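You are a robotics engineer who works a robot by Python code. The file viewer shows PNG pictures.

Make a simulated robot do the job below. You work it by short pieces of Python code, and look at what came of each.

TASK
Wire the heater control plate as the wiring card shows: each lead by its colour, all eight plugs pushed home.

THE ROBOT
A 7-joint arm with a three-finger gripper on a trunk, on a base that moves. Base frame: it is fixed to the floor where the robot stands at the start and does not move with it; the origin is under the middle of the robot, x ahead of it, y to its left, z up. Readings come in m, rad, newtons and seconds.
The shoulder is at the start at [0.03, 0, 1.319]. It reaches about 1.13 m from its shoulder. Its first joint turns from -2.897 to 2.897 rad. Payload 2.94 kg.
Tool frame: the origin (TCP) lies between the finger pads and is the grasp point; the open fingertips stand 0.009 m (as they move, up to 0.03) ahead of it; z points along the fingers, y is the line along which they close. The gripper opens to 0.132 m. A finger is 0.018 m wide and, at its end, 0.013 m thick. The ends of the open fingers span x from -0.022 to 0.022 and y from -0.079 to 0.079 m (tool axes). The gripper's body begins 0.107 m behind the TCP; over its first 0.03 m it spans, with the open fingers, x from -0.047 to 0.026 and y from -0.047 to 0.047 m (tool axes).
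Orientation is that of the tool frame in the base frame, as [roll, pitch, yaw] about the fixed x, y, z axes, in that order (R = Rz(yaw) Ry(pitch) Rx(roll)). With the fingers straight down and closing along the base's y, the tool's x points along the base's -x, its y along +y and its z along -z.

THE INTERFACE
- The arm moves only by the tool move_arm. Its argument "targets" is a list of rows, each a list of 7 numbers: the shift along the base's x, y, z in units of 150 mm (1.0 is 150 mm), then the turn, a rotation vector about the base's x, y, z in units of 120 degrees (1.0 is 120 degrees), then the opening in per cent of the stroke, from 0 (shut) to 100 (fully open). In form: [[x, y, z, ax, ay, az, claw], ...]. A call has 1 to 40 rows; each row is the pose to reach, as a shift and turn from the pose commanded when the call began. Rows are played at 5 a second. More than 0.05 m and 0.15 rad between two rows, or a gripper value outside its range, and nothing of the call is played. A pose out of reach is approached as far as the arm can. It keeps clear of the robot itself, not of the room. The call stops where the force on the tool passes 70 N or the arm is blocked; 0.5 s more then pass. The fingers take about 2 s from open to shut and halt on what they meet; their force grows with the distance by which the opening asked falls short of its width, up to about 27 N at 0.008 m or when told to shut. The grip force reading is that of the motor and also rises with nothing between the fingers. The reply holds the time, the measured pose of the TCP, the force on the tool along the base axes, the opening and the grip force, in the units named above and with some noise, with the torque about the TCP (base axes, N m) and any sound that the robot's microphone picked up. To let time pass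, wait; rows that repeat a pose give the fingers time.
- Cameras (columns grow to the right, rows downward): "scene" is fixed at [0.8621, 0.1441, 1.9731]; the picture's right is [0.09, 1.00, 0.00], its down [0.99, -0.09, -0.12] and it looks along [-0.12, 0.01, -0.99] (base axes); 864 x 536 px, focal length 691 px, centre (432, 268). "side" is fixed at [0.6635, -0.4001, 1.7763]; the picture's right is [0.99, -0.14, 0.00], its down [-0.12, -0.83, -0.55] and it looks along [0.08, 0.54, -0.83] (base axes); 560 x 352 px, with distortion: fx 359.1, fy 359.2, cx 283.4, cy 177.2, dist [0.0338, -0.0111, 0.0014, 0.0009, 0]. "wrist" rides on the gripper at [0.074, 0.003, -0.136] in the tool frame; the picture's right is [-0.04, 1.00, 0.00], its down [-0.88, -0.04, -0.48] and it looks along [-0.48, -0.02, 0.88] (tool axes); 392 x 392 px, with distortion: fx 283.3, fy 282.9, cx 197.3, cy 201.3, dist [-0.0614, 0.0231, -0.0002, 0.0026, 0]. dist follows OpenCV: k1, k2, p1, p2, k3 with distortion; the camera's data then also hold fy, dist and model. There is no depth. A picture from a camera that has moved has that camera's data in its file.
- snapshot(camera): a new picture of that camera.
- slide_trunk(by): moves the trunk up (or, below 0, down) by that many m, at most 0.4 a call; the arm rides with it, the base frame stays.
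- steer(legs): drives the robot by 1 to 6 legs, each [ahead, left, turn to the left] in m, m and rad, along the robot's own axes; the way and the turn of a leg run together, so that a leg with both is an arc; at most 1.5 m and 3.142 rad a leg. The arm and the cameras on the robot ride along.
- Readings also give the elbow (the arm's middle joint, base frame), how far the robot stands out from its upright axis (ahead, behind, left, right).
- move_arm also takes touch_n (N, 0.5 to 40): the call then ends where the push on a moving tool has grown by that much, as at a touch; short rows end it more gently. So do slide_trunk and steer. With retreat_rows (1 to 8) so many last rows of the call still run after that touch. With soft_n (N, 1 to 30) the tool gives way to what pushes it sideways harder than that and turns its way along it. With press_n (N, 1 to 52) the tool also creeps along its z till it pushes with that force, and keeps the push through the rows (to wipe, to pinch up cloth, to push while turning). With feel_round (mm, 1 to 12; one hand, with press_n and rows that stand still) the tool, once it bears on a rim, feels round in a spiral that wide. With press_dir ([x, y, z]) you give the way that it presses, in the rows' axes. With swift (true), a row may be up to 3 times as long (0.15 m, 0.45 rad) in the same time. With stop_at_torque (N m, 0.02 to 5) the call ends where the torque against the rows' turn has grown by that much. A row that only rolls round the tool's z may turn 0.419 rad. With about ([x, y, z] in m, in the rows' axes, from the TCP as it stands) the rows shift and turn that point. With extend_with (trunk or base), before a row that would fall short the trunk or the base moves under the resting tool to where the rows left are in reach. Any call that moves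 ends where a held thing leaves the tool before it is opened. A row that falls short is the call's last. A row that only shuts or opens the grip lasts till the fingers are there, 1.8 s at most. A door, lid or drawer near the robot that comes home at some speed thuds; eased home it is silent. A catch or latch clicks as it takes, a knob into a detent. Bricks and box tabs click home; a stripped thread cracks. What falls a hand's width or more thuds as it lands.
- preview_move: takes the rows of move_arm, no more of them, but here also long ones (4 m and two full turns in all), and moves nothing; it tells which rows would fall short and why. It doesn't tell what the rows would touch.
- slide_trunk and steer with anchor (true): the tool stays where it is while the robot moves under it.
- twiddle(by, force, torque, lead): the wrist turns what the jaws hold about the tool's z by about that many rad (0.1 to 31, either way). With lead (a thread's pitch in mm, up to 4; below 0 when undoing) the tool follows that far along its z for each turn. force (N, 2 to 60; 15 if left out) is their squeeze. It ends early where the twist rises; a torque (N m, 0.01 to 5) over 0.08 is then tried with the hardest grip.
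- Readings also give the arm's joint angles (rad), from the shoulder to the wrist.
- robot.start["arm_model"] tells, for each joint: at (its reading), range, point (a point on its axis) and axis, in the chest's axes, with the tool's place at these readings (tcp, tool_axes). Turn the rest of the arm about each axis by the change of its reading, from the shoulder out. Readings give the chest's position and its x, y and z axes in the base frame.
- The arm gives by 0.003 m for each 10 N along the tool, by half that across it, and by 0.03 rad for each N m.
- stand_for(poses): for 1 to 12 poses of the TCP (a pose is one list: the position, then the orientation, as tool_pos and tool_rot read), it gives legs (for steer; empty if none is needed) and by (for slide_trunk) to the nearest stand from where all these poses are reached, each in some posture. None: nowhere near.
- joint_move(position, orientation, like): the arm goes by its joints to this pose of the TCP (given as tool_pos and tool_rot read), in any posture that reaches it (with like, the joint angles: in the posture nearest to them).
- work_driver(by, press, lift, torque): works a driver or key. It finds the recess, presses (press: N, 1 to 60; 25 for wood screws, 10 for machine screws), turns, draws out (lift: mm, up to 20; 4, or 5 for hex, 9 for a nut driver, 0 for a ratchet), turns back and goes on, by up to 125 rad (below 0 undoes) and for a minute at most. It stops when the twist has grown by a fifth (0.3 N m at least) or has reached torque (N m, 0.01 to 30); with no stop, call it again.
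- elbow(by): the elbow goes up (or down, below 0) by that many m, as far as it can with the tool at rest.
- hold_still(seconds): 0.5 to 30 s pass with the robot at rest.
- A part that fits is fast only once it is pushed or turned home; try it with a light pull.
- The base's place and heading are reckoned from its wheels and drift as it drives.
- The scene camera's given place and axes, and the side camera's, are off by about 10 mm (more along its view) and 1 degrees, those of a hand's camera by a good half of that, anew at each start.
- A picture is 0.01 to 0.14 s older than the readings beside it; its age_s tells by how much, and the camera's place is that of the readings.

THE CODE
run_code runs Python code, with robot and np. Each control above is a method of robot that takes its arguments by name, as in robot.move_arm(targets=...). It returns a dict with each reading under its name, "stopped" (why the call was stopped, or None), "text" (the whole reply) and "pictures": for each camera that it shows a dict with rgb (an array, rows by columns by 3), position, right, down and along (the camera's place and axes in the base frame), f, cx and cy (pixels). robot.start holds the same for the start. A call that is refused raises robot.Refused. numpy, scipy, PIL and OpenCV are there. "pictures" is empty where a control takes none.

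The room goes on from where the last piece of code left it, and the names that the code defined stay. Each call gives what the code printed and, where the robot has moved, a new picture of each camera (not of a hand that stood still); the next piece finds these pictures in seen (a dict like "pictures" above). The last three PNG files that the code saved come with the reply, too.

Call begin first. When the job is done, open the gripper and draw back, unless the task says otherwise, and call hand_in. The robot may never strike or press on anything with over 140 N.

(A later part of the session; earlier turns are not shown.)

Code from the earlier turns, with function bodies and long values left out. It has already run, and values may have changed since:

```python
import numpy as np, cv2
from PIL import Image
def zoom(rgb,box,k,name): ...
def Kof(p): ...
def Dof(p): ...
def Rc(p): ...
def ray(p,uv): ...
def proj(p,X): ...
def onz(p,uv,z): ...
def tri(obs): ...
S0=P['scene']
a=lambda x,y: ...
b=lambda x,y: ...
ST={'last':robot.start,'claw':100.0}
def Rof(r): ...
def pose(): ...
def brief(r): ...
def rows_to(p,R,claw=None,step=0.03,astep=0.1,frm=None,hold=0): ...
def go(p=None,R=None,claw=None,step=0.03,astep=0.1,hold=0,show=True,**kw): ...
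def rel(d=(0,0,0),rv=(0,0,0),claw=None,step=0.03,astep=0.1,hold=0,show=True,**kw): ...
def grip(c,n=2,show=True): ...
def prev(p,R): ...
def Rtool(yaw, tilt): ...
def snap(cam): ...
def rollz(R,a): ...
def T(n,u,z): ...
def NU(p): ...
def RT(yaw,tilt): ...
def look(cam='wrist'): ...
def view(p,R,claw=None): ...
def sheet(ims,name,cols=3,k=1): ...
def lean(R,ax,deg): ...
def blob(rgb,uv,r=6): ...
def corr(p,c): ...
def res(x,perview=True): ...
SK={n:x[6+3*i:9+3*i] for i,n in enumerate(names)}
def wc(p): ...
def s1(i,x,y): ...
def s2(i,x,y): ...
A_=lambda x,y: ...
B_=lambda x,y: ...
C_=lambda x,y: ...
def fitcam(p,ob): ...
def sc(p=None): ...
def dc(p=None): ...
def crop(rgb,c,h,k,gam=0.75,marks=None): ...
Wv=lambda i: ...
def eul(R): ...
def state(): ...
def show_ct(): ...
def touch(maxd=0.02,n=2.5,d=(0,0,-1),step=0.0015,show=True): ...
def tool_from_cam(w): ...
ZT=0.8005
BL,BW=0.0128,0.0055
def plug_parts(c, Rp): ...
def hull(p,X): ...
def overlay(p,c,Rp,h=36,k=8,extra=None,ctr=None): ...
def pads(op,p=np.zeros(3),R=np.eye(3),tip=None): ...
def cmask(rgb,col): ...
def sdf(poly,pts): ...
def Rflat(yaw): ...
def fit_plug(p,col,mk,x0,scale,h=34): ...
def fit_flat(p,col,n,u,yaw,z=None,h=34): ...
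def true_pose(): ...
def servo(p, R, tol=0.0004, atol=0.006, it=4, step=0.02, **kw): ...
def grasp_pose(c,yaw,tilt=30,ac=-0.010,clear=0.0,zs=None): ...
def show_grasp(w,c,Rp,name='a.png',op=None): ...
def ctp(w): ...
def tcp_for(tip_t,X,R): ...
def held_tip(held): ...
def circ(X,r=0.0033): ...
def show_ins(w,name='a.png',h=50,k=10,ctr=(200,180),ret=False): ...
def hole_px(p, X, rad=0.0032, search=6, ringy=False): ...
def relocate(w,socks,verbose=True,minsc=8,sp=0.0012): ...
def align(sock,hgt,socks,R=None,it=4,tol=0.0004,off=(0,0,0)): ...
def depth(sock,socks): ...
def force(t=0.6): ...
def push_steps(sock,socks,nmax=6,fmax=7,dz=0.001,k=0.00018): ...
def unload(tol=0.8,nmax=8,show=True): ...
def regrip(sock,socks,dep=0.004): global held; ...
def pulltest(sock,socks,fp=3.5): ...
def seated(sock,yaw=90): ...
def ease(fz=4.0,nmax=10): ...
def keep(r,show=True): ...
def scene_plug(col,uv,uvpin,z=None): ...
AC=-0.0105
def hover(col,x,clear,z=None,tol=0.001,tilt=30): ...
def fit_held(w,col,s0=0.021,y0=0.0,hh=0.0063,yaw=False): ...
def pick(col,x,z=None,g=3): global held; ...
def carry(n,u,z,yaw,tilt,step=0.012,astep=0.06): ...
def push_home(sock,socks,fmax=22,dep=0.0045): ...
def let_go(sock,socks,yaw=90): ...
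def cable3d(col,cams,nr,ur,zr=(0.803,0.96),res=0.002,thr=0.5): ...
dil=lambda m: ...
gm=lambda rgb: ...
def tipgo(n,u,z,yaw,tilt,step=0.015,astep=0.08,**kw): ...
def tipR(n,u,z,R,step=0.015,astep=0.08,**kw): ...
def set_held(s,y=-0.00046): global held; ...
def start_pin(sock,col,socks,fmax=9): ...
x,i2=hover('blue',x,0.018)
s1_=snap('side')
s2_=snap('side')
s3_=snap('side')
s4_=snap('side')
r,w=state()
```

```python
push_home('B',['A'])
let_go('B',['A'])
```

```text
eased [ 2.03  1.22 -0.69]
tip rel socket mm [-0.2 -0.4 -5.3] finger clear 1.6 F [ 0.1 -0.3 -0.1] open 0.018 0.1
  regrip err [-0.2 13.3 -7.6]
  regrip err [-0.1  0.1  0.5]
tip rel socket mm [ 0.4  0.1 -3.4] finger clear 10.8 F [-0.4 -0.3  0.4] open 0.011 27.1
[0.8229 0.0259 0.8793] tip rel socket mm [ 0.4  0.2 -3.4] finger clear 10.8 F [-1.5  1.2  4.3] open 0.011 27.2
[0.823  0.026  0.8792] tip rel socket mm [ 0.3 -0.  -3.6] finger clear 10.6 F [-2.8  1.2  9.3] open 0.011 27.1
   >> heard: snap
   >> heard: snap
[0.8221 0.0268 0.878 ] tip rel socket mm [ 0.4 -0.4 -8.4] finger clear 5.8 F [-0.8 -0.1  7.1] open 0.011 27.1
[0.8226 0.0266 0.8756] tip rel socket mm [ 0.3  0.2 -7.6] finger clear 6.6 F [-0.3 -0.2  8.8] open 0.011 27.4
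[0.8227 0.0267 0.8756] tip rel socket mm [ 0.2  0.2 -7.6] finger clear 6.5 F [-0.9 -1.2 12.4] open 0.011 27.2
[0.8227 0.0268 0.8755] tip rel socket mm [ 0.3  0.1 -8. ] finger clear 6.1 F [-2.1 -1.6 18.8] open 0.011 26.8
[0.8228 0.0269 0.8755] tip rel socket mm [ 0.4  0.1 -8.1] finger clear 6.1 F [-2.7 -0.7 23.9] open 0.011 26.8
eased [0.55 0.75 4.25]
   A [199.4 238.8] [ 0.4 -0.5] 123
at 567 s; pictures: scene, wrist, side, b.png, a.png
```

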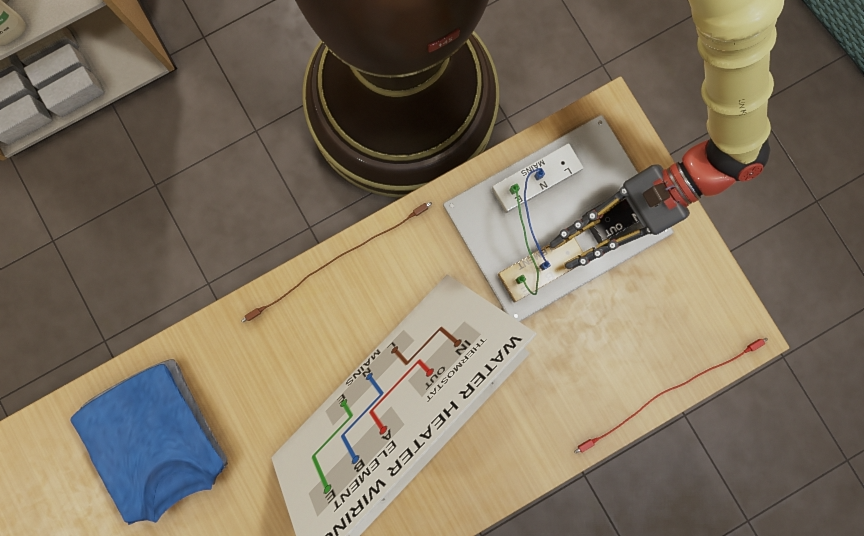

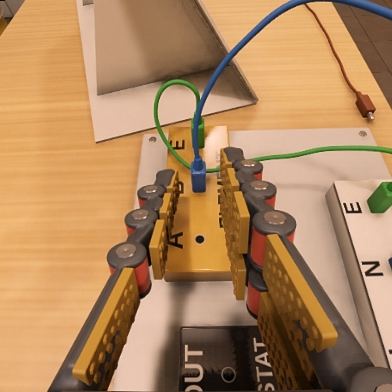

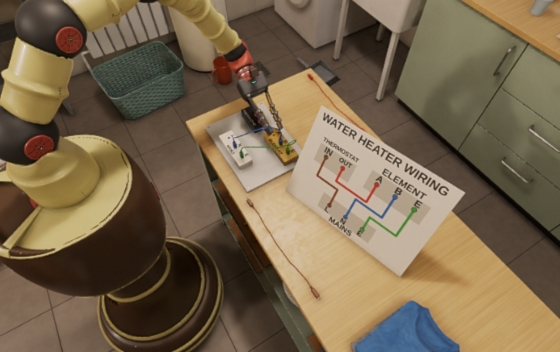

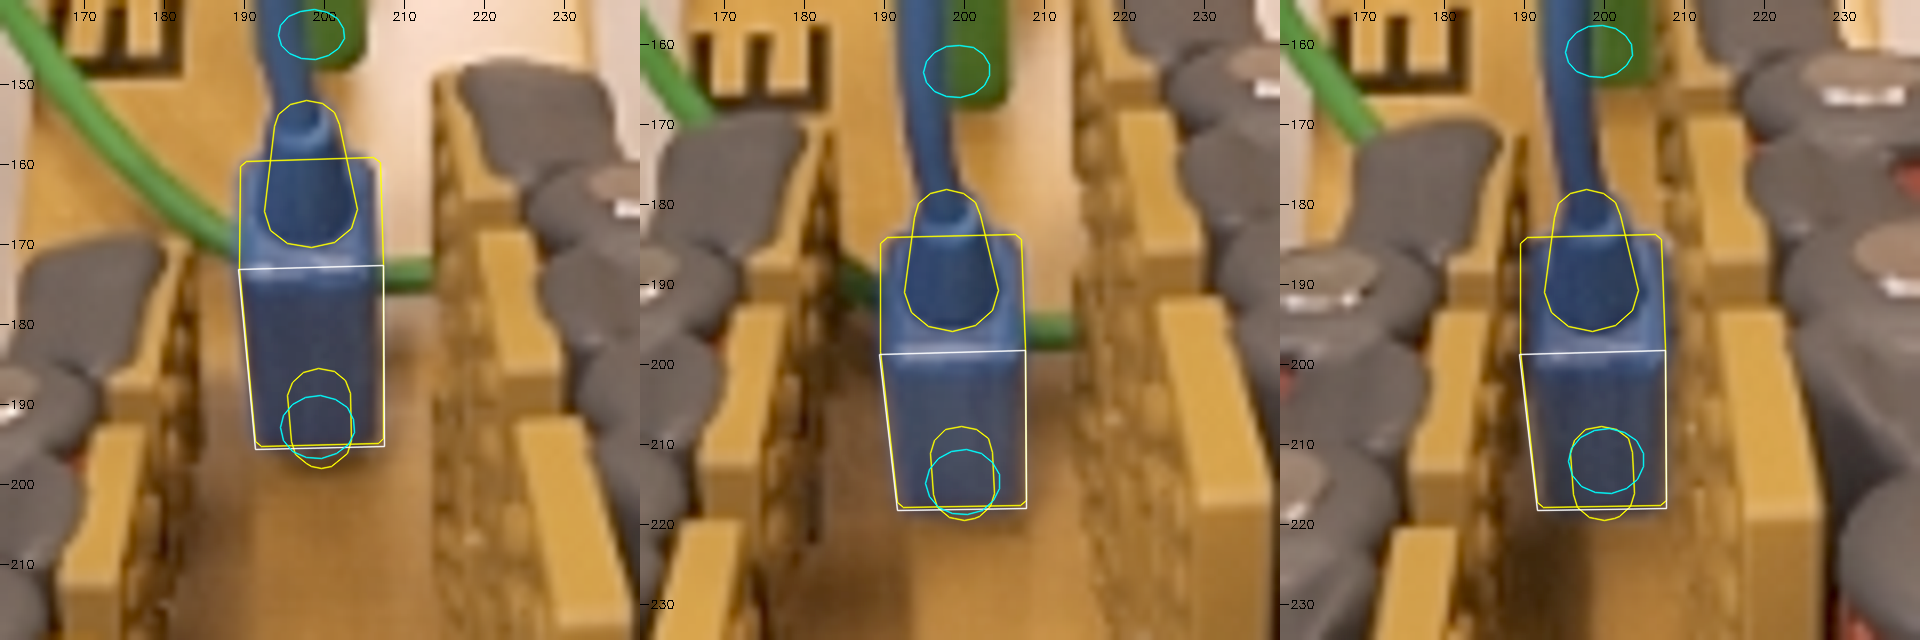

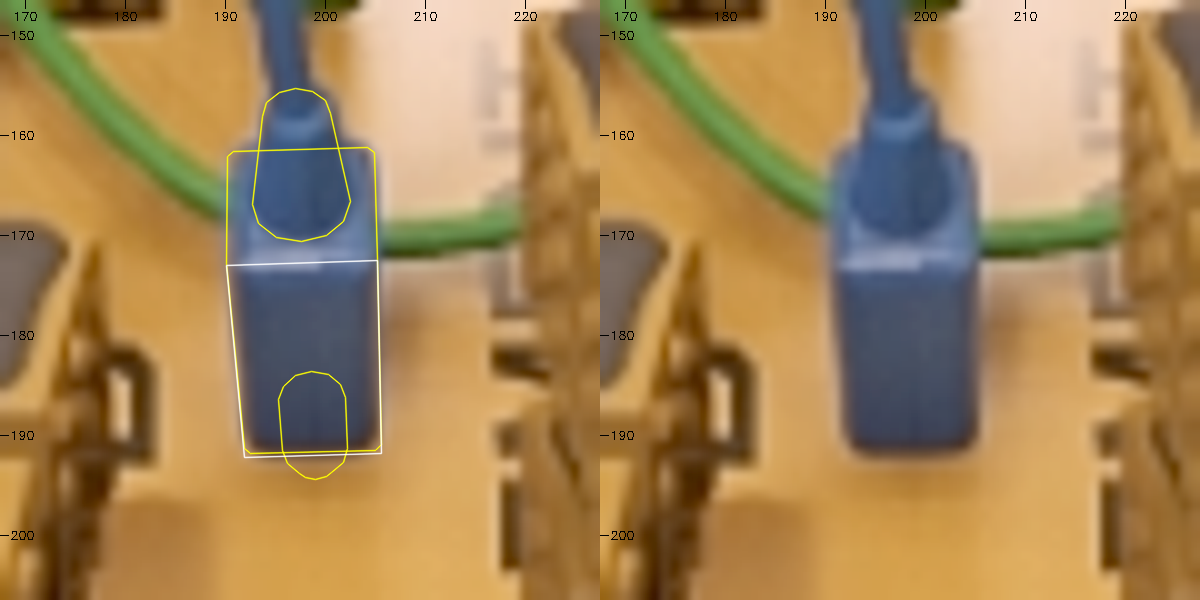

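```python
rel(T(0,0.03,0.05),show=False)
go(T(0.76,0.16,1.05),RT(45,-10),claw=60,show=False)
go(T(0.72,0.15,1.03),RT(0,-10),show=False)
r=keep(robot.steer(legs=[[0.09,0,0]]));print(r['robot x, y, heading'],r['stands out'])
go(T(0.80,0.14,1.02),RT(0,-15),claw=100,show=False)
r,w=state();p=wc(w)
for s_ in('L','A','OUT','IN'):
    uv,q=hole_px(p,SK[s_],ringy=s_ in('IN','OUT'),search=8);print(s_,uv,q,NU(onz(p,uv,SK[s_][2])-SK[s_])*1000)
for nm,(p_,R_) in dict(redR=(T(1.112,-0.06,0.836),RT(-90,30)),A=(T(0.823,0.09,0.875),RT(90,-60))).items(): print(nm,prev(p_,R_))
```

```text
t 575.4 pos [0.6761, 0.4649, 1.0322] rot [3.141, -0.169, -2.727] F [-0.3, -0.3, 0.1] T [0.02, -0.02, 0.0] open 0.0792 g 0.1 q [-0.159, 0.192, 0.525, 1.66, 0.037, 0.927, 0.136]  
[0.2408, 0.1753, 0.416] [0.621, 0.292, 0.277, 0.27]
L [187.9509  61.2228] 142.3549158617667 [ 0.8689 -2.4914  0.    ]
A [131.1256 184.8525] 66.29097008537049 [ 1.1151 -2.6027  0.    ]
OUT [202.1591 171.1572] 30.038334241535587 [ 1.3148 -2.5731  0.    ]
IN [248.4908 170.3266] 5.289059852862183 [ 1.256   2.4382 -0.    ]
redR every row is in reach
A every row is in reach
at 578 s; pictures: scene, wrist, side
```

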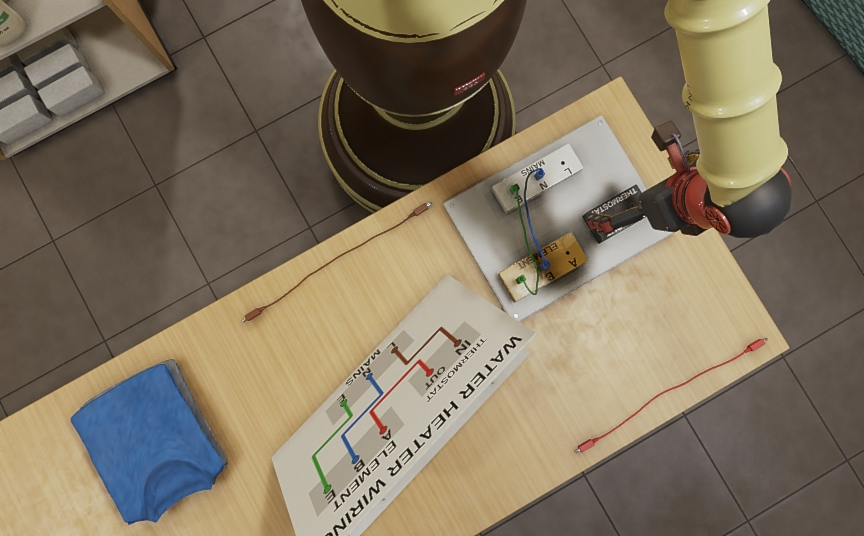

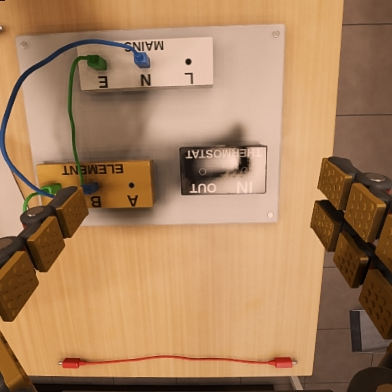

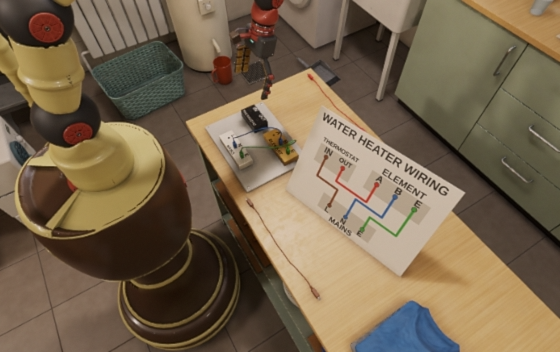

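```python
SK0={k:v.copy() for k,v in SK.items()}
for k in SK: SK[k]=SK0[k]+T(0.0011,-0.0025,0)
x=scene_plug('red',(587,444),(576,451))
go(T(0.98,0.15,0.99),RT(-50,10),claw=17,show=False)
go(T(1.08,0.06,0.94),RT(-90,30))
c=T(x[0],x[1],ZT+BW);pg,Rg=grasp_pose(c,x[2],30,AC,0.06);print(prev(pg,Rg))
r=go(pg,Rg,step=0.02);print(NU(np.array(r['elbow'])))
x,i1=hover('red',x,0.04,tol=0.003)
x,i2=hover('red',x,0.018)
sheet([i1,i2],'a.png',2)
```

```text
scene [ 1.1122 -0.0725  0.806 ] [   1.0967    0.1097 -545.2903]
t 582.8 pos [0.9627, 0.4942, 0.9414] rot [-3.137, 0.522, 1.987] F [0.7, -0.4, -0.6] T [0.0, 0.04, -0.01] open 0.0229 g 0.1 q [-0.169, 0.895, 0.375, 0.888, -0.567, 1.147, 2.028]  
would fall short: row 3, 4, 5 (row 3: the arm is stretched; short by 0.016 m and 0.332 rad; no clear posture reaches the last pose from here; it does with the base 0.2 m ahead and 0.0 to the left; it does with the tool turned by [0.175, -0.489, 0.0] rad about the base axes; with extend_with the robot looks for a place from which the rows are in reach)
t 585.1 pos [0.9672, 0.5164, 0.9213] rot [-3.135, 0.526, 1.323] F [-0.2, 0.8, 0.6] T [0.03, 0.0, 0.01] open 0.0229 g 0.0 q [-0.14, 1.489, -0.094, 0.403, -0.354, 1.726, 2.393]  
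   >> out of reach, approached as far as the arm can: row 8 (row 8: the arm is stretched; short by 0.006 m and 0.122 rad)
[0.7629 0.1261 1.2161]
   >> out of reach, approached as far as the arm can: row 1 (row 1: the arm is stretched; short by 0.004 m and 0.07 rad)
   >> out of reach, approached as far as the arm can: row 1 (row 1: the arm is stretched; short by 0.004 m and 0.07 rad)
   >> out of reach, approached as far as the arm can: row 1 (row 1: the arm is stretched; short by 0.005 m and 0.07 rad)
hover 0.04 fit [   1.1221   -0.0037 -408.6236]
hover 0.018 fit [   1.1952   -0.2641 -448.8167]
at 598 s; pictures: scene, wrist, side, a.png
```

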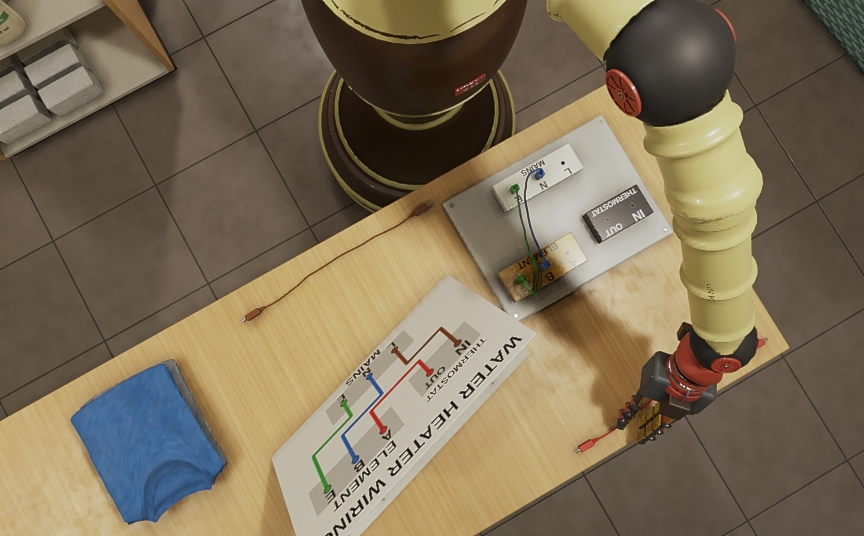

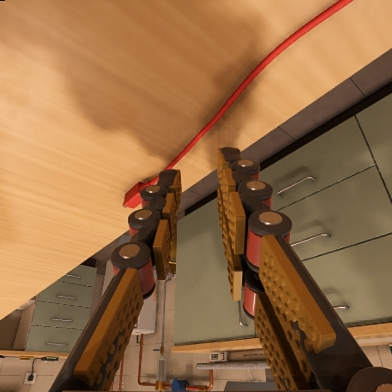

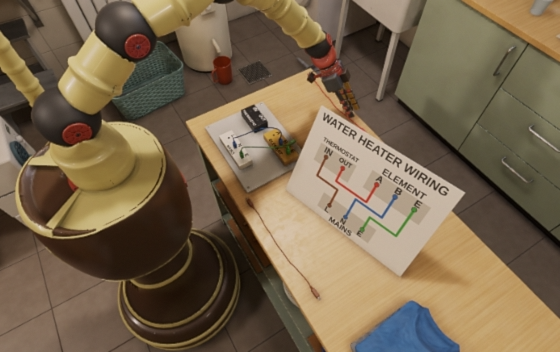

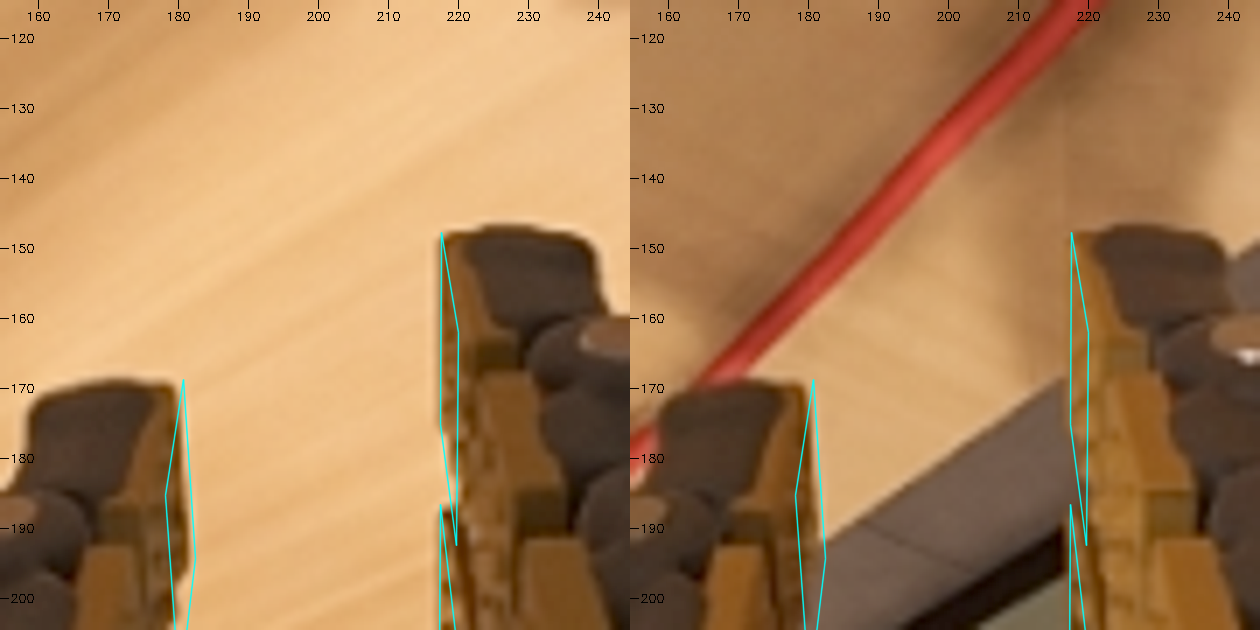

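```python
brief(ST['last'])
rel((0,0,0.05),show=False)
go(T(1.11,-0.03,0.90),RT(-90,30),step=0.02)
s_=snap('scene')['rgb'];print(S0['rgb'][443:446,585:590].reshape(-1,3).mean(0),S0['rgb'][455:458,600:605].reshape(-1,3).mean(0),S0['rgb'][425:428,580:585].reshape(-1,3).mean(0))
print('brown scene',S0['rgb'][208:211,419:423].reshape(-1,3).mean(0))
r,w=state();p=wc(w);uv=proj(p,T(1.113,-0.075,0.808))[0];print(uv)
u_,v_=np.round(uv).astype(int)
print(w['rgb'][v_-16:v_+18:2,u_],w['rgb'][v_,u_-12:u_+13:2])
Image.fromarray(np.hstack([crop(w['rgb'],uv,40,8,gam=1)])).save('a.png')
```

```text
t 597.7 pos [1.0113, 0.4601, 0.8543] rot [-3.14, 0.527, 2.715] F [0.3, 0.8, 0.6] T [-0.01, -0.01, 0.02] open 0.0229 g 0.1 q [-0.068, 0.948, 0.23, 1.279, -0.918, 0.525, 1.691]  
t 601.9 pos [1.025, 0.4243, 0.8995] rot [-3.141, 0.521, 1.991] F [-0.3, 0.1, 0.3] T [0.0, -0.03, -0.02] open 0.0229 g 0.0 q [-0.052, 1.117, 0.098, 0.977, -0.606, 1.059, 1.96]  
[190.2     97.2667  90.8   ] [191.1333 169.6667 134.4667] [197.9333 180.2667 144.3333]
brown scene [134.      90.9167  69.8333]
[202.9524 140.0381]
[[146  33  25]
 [142  31  23]
 [136  28  21]
 [131  29  21]
 [112  15   5]
 [173  61  48]
 [193  73  58]
 [199  76  61]
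 [206  82  66]
 [209  83  65]
 [214  86  69]
 [213  86  69]
 [213  85  69]
 [214  85  68]
 [210  88  70]
 [206 141 117]
 [160 122  87]] [[208 155 108]
 [201 149 102]
 [212 142 101]
 [179  59  36]
 [212  85  68]
 [210  84  67]
 [206  82  66]
 [203  79  63]
 [189  64  48]
 [180  94  64]
 [195 140  94]
 [197 143  94]
 [202 148  97]]
at 602 s; pictures: scene, wrist, side, a.png
```

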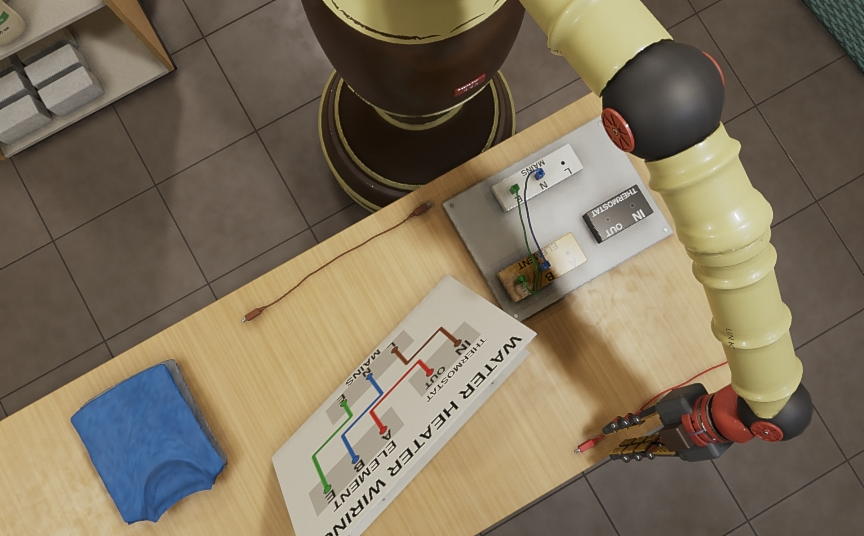

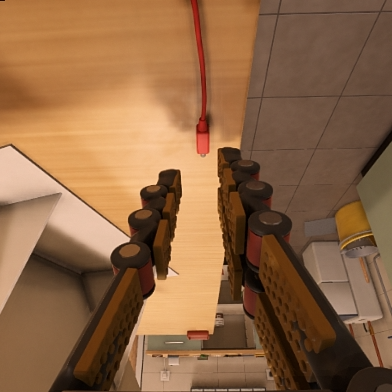

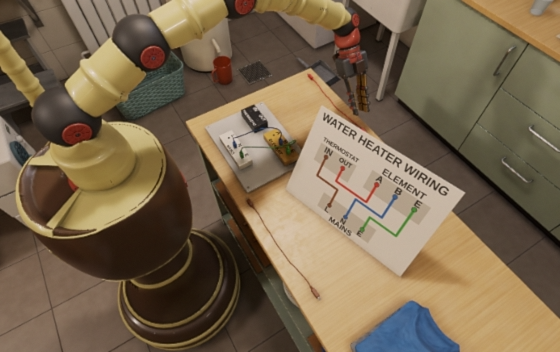

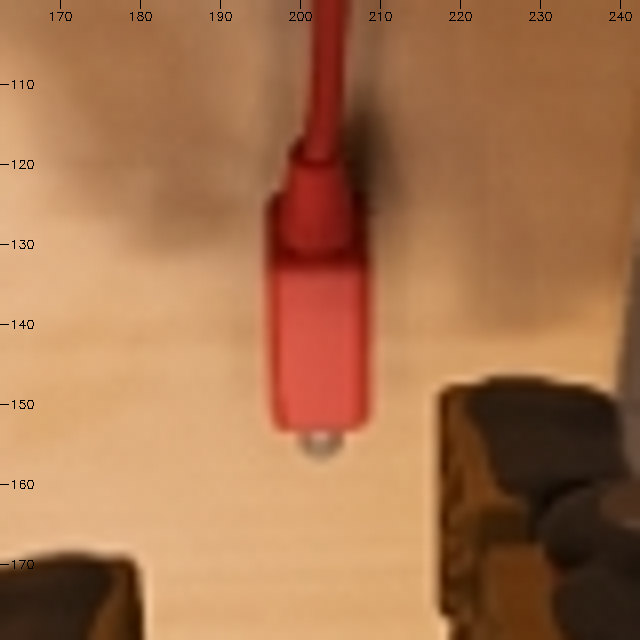

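```python
def cmask(rgb,col):
    a=rgb.astype(float)+4;r,g,b=a[...,0],a[...,1],a[...,2];scn=rgb.shape[1]>500
    if col=='green': v=(g/r-0.85)/0.35
    if col=='blue': v=(b/r-0.7)/0.5
    if col=='red': v=((0.78 if scn else 0.61)-g/r)/0.2
    if col=='brown': v=(0.84-g/r)/0.14 if scn else (0.66-g/r)/0.14
    return np.clip(v,0,1)
_fit_plug=fit_plug
def fit_plug(p,col,mk,x0,scale,h=34):
    x=_fit_plug(p,col,mk,x0,scale,h)
    assert np.all(np.abs(x-np.array(x0))/scale<7),('fit ran off',x0,x)
    return x
x,_=fit_flat(p,'red',1.113,-0.075,-90);print(x)
x,i1=hover('red',x,0.04,tol=0.003)
x,i2=hover('red',x,0.018)
sheet([i1,i2],'a.png',2)
```

```text
[  1.1125  -0.0746 -91.1615]
hover 0.04 fit [  1.1132  -0.0749 -91.4758]
hover 0.018 fit [  1.1121  -0.0742 -91.2101]
at 607 s; pictures: scene, wrist, side, a.png
```

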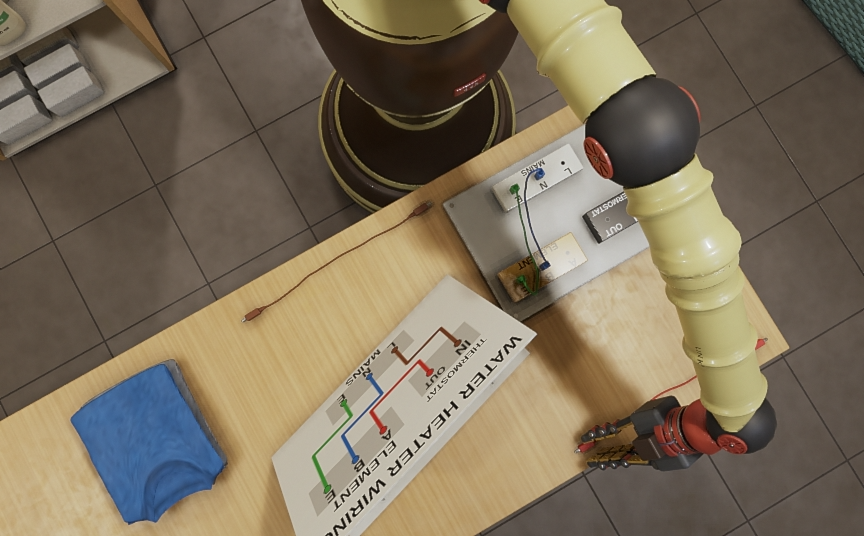

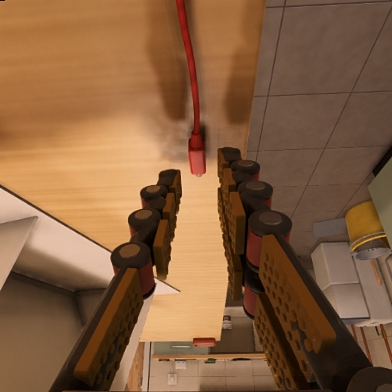

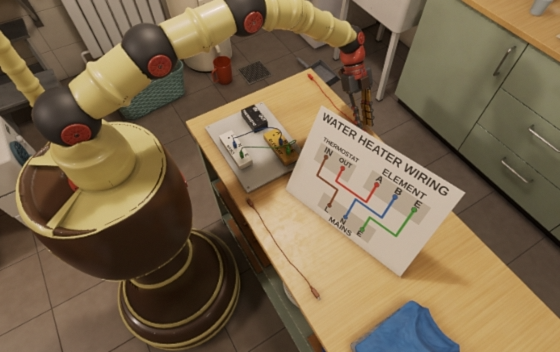

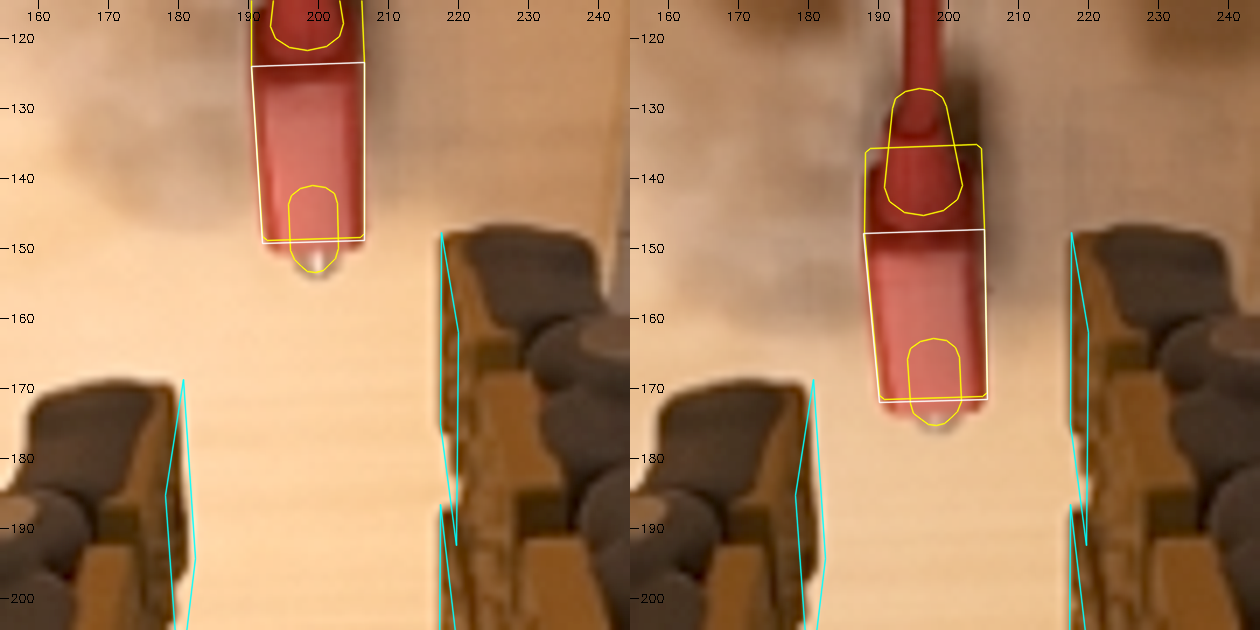

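```python
_cm=cmask
def cmask(rgb,col):
    if col in('red','brown') and rgb.shape[1]<500:
        a=rgb.astype(float);r,g,b=a[...,0],a[...,1],a[...,2];hue=(g-b)/np.maximum(r-b,1);sat=(r-b)/np.maximum(r,1)
        t0,wd=(0.42,0.2) if col=='red' else HB
        return np.clip(np.minimum((t0-hue)/wd,(sat-0.2)/0.12),0,1)
    return _cm(rgb,col)
HB=(0.44,0.14)
r,w=state();x,(c,Rp)=fit_flat(wc(w),'red',*x);print(x)
Image.fromarray(np.hstack([overlay(wc(w),c,Rp,40,7),crop(np.repeat((cmask(w['rgb'],'red')*255).astype(np.uint8)[...,None],3,2),proj(wc(w),c)[0],40,7,gam=1)])).save('b.png')
pick('red',x)
```

```text
[  1.1119  -0.0752 -90.0049]
hover 0.0035 fit [  1.1128  -0.0741 -90.9014]
touch [ 1.1127 -0.0575  0.8363] [-0.44, 0.51, 0.25] [0.02, 0.0, 0.03]
  in hand s,y [  21.3887    0.4208 -939.0608] a_c -10.5
t 616.8 pos [1.0398, 0.3996, 0.8363] rot [-3.139, 0.524, 1.99] F [0.9, -0.8, 3.3] T [-0.08, -0.03, 0.01] open 0.0113 g 19.4 q [-0.017, 1.218, 0.115, 0.906, -0.63, 1.007, 1.963]  
  in hand s,y [21.579  -0.4816] a_c -10.7
  in hand s,y [22.0665 -0.4291] a_c -11.2
t 618.9 pos [1.0378, 0.4007, 0.8518] rot [-3.139, 0.52, 1.99] F [-0.3, -0.3, -0.7] T [-0.02, 0.0, -0.02] open 0.0113 g 19.2 q [-0.017, 1.189, 0.117, 0.925, -0.625, 1.012, 1.955]
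at 619 s; pictures: scene, wrist, side, b.png, a.png
```

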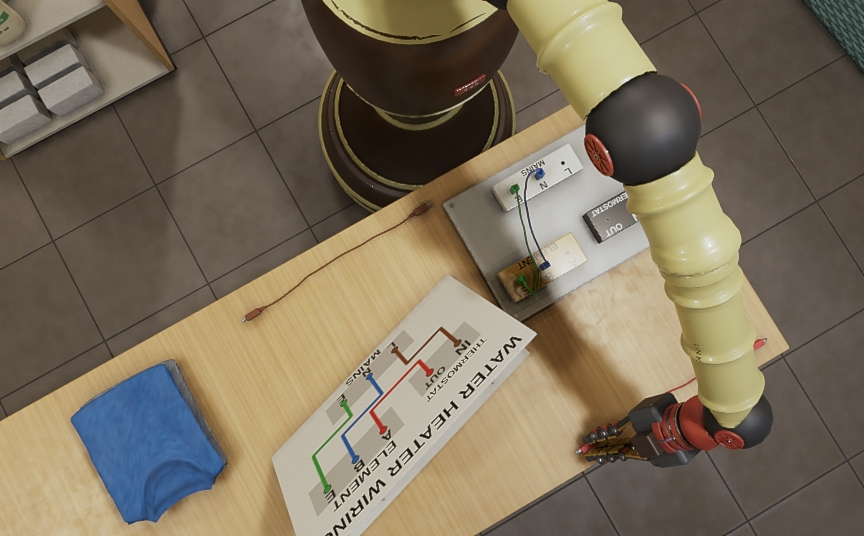

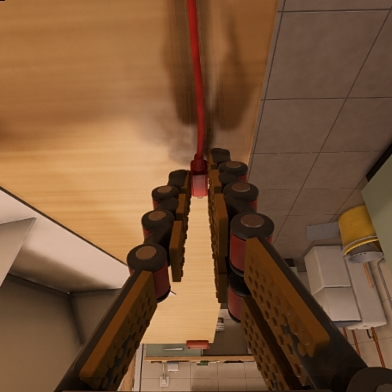

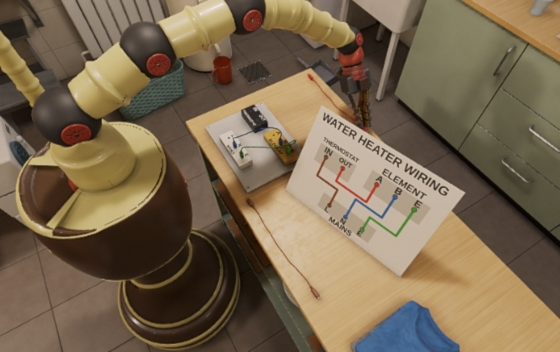

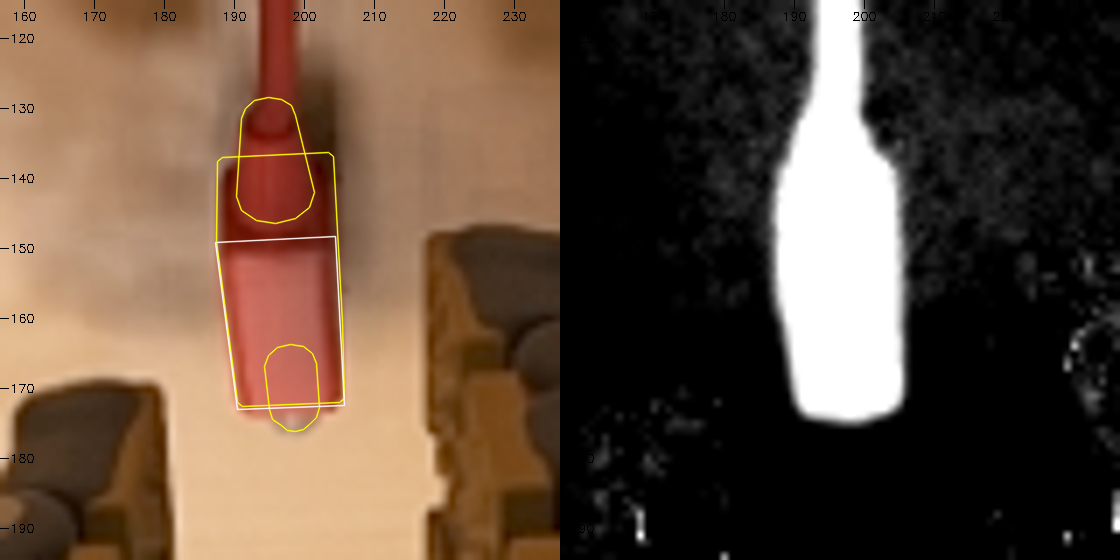

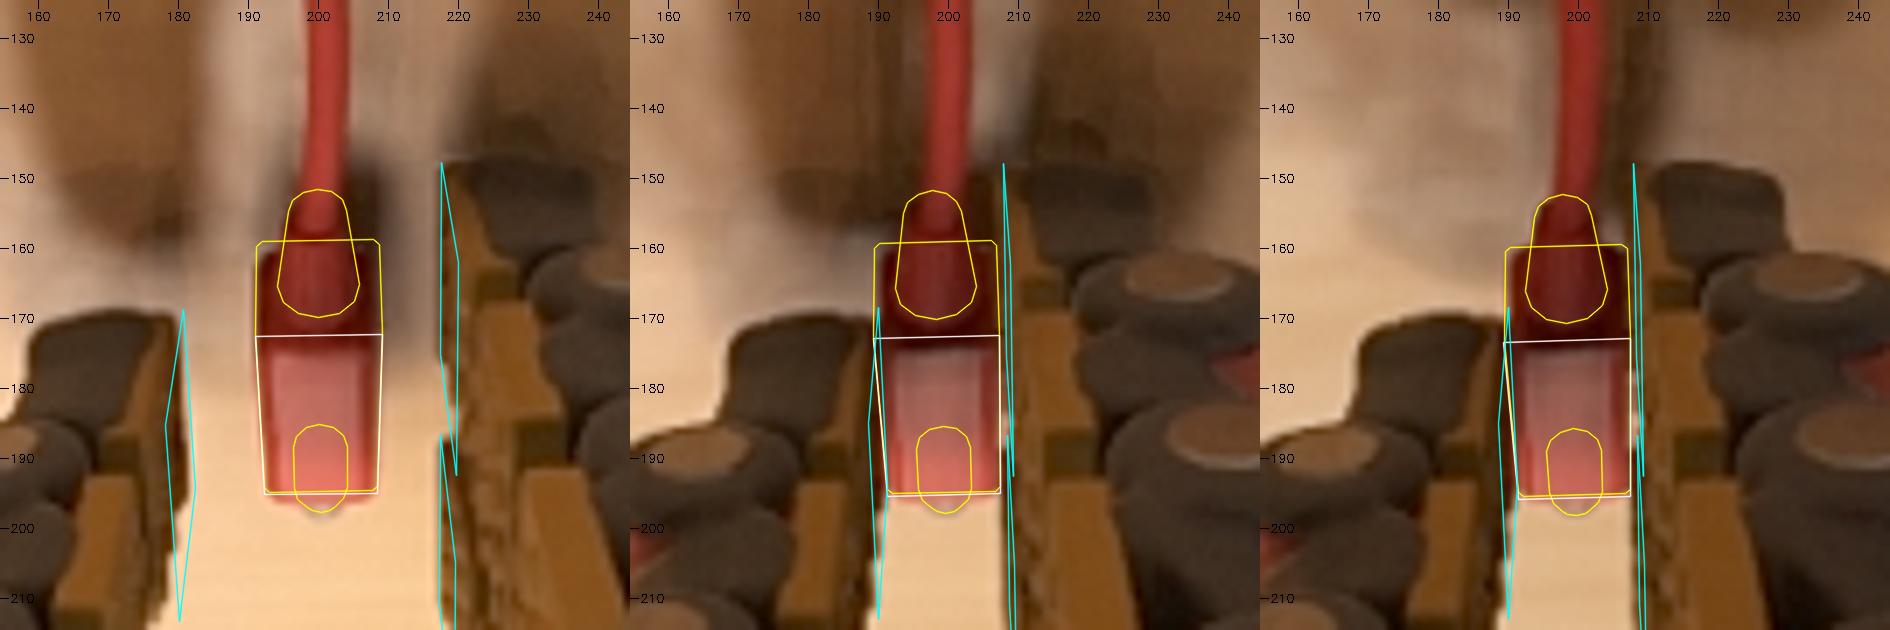

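```python
rel((0,0,-0.011),step=0.004,show=False)
touch(0.008,n=2.0,step=0.001)
rel((0,0,0.0012),show=False)
grip(17,3)
rel((0,0,0.06),step=0.015,show=False)
go(T(1.04,0.10,0.98),RT(-45,15),show=False)
go(T(1.02,0.20,0.98),RT(45,15),show=False)
x=np.array([1.112,0.258,90.])
c=T(x[0],x[1],ZT+BW);pg,Rg=grasp_pose(c,x[2],30,AC,0.055);print(prev(pg,Rg))
r=go(pg,Rg,step=0.02)
r,w=state();x,_=fit_flat(wc(w),'red',*x);print(x)
x,i1=hover('red',x,0.04,tol=0.003)
x,i2=hover('red',x,0.018)
sheet([i1,i2],'a.png',2)
```

```text
touch [ 1.1109 -0.0579  0.8366] [0.15, -0.44, -0.13] [-0.03, 0.02, -0.01]
t 624.0 pos [1.0399, 0.3997, 0.8368] rot [-3.139, 0.522, 1.991] F [0.0, -0.5, -0.7] T [0.02, 0.01, -0.01] open 0.0218 g 0.1 q [-0.016, 1.215, 0.119, 0.904, -0.628, 1.009, 1.96]  
every row is in reach
t 633.7 pos [0.9181, 0.6734, 0.8901] rot [-3.139, 0.525, -1.154] F [-0.1, 0.0, -0.5] T [0.01, 0.04, 0.01] open 0.0218 g 0.0 q [-0.056, 1.103, 0.169, 0.913, 0.632, 1.012, -1.874]  
[ 1.1144  0.2588 90.4942]
hover 0.04 fit [ 1.1131  0.2584 90.1726]
hover 0.018 fit [ 1.1138  0.2586 90.3083]
at 638 s; pictures: scene, wrist, side, a.png
```

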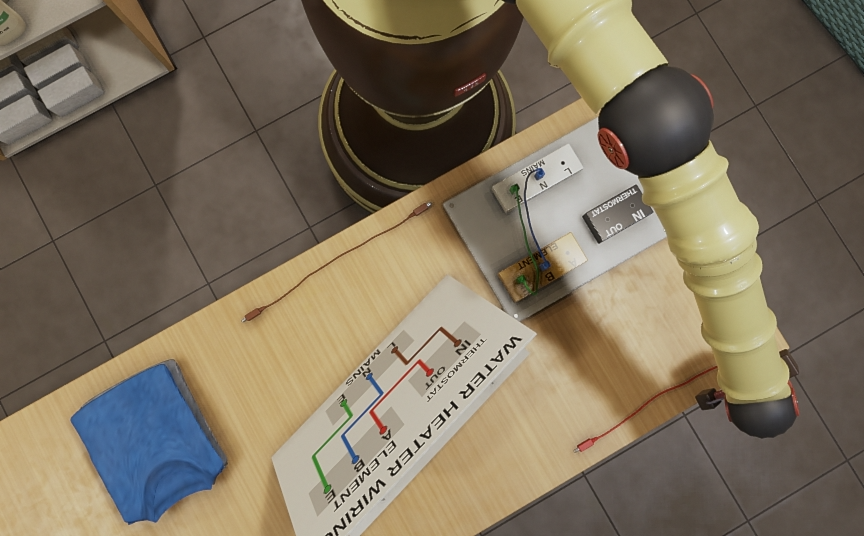

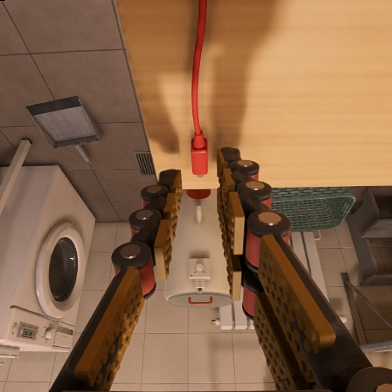

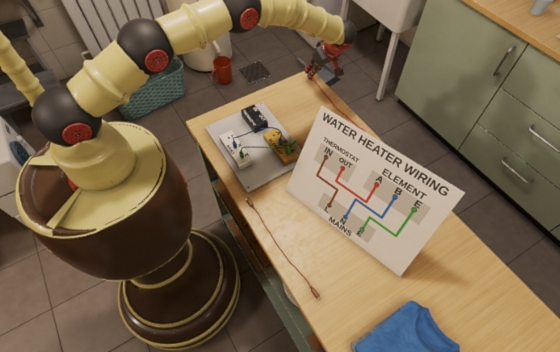

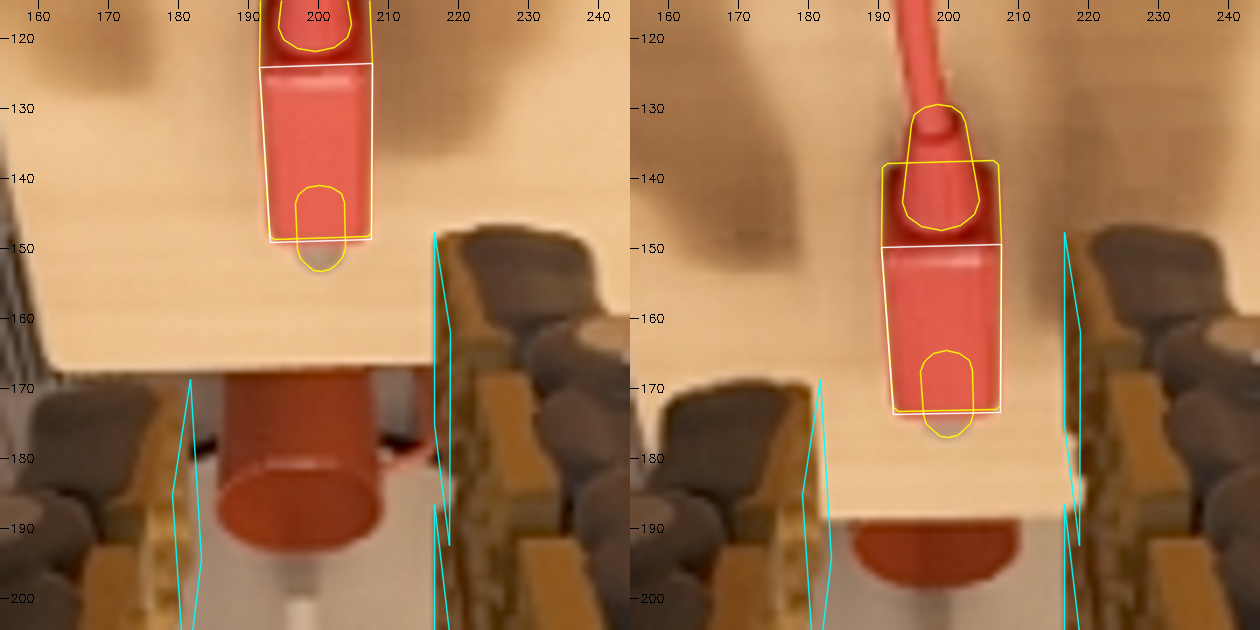

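```python
pick('red',x)
```

```text
hover 0.0035 fit [ 1.1144  0.2582 90.2264]
touch [1.1136 0.2421 0.8362] [0.12, -0.62, 1.38] [-0.04, 0.03, 0.01]
  in hand s,y [ 19.5551  -0.8858 475.7708] a_c -8.7
touch [1.1135 0.2392 0.8365] [0.1, 0.16, 0.78] [-0.02, 0.0, -0.01]
  in hand s,y [ 21.9354  -0.2732 447.2045] a_c -11.0
t 650.0 pos [0.9198, 0.6714, 0.8361] rot [3.132, 0.523, -1.159] F [0.3, 0.3, 0.5] T [0.0, 0.01, 0.0] open 0.0113 g 19.7 q [-0.054, 1.208, 0.171, 0.834, 0.637, 1.0, -1.887]  
  in hand s,y [21.9232 -0.3029] a_c -11.0
  in hand s,y [23.1688 -0.2814] a_c -12.3
t 652.1 pos [0.9204, 0.6718, 0.85] rot [3.13, 0.523, -1.159] F [-0.2, -0.7, -0.9] T [0.01, 0.0, 0.0] open 0.0113 g 19.0 q [-0.054, 1.182, 0.173, 0.852, 0.632, 1.007, -1.878]
at 652 s; pictures: scene, wrist, side, a.png
```

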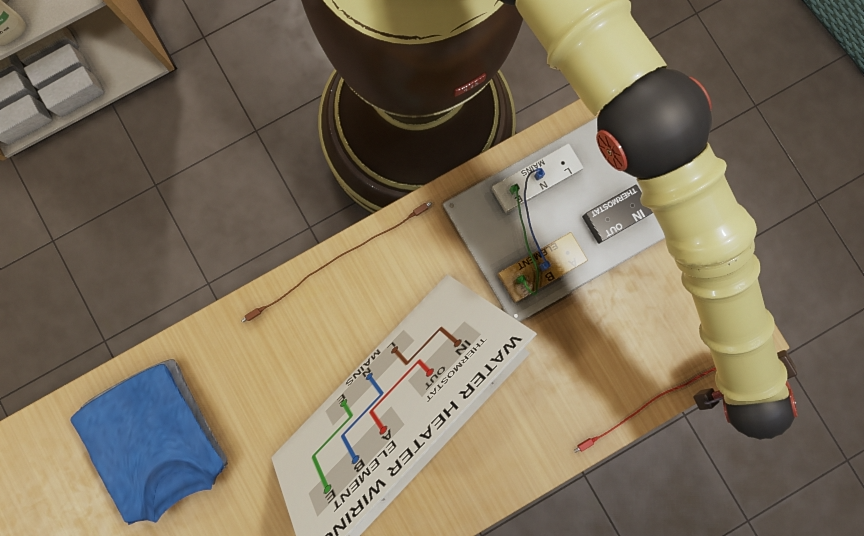

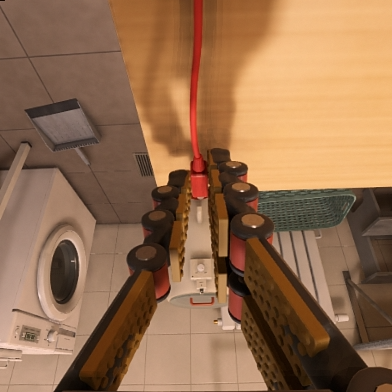

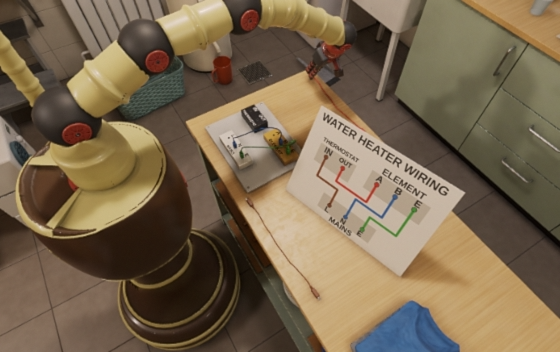

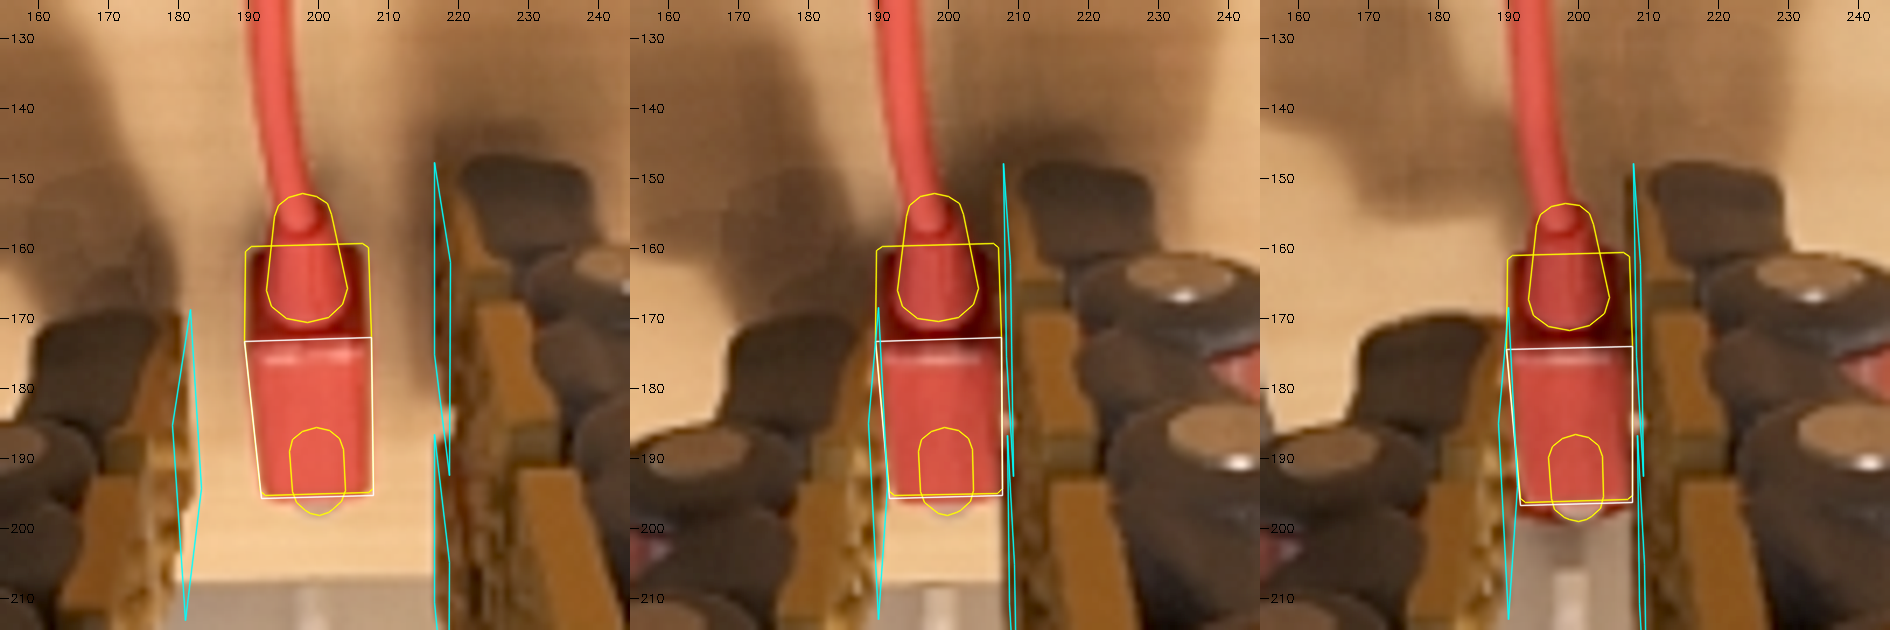

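```python
set_held(0.0226,-0.00035)
carry(1.0,0.28,0.87,95,15)
carry(0.90,0.27,0.89,100,-15)
carry(0.84,0.19,0.90,100,-45)
carry(0.83,0.10,0.89,92,-60)
carry(0.824,0.056,0.868,90,-60)
r,w=state();fit_held(w,'red',0.0226);show_ins(w,h=70,k=7,ctr=(200,200))
```

```text
carry [0.9994 0.2817 0.8707] [0.0, -0.7, 0.1] 0.0113 [-0.168, 0.77, 0.314, 1.276, 0.38, 0.791, -1.765] 
carry [0.9    0.2682 0.8898] [-1.0, -0.3, -1.2] 0.0113 [-0.438, 0.571, 0.375, 1.499, -0.363, 0.791, -1.037] 
carry [0.8399 0.1915 0.9004] [0.4, 0.3, 0.0] 0.0113 [-0.599, 0.576, 0.464, 1.56, -0.806, 1.094, -0.557] 
carry [0.8302 0.099  0.8908] [-0.1, -0.1, -0.1] 0.0113 [-0.536, 0.684, 0.504, 1.518, -0.92, 1.278, -0.389] 
carry [0.8237 0.0555 0.8666] [-0.7, 0.3, -0.3] 0.0113 [-0.468, 0.7, 0.534, 1.527, -0.955, 1.243, -0.354] 
  in hand s,y [22.1269 -0.3308] a_c -11.2
at 664 s; pictures: scene, wrist, side, a.png
```

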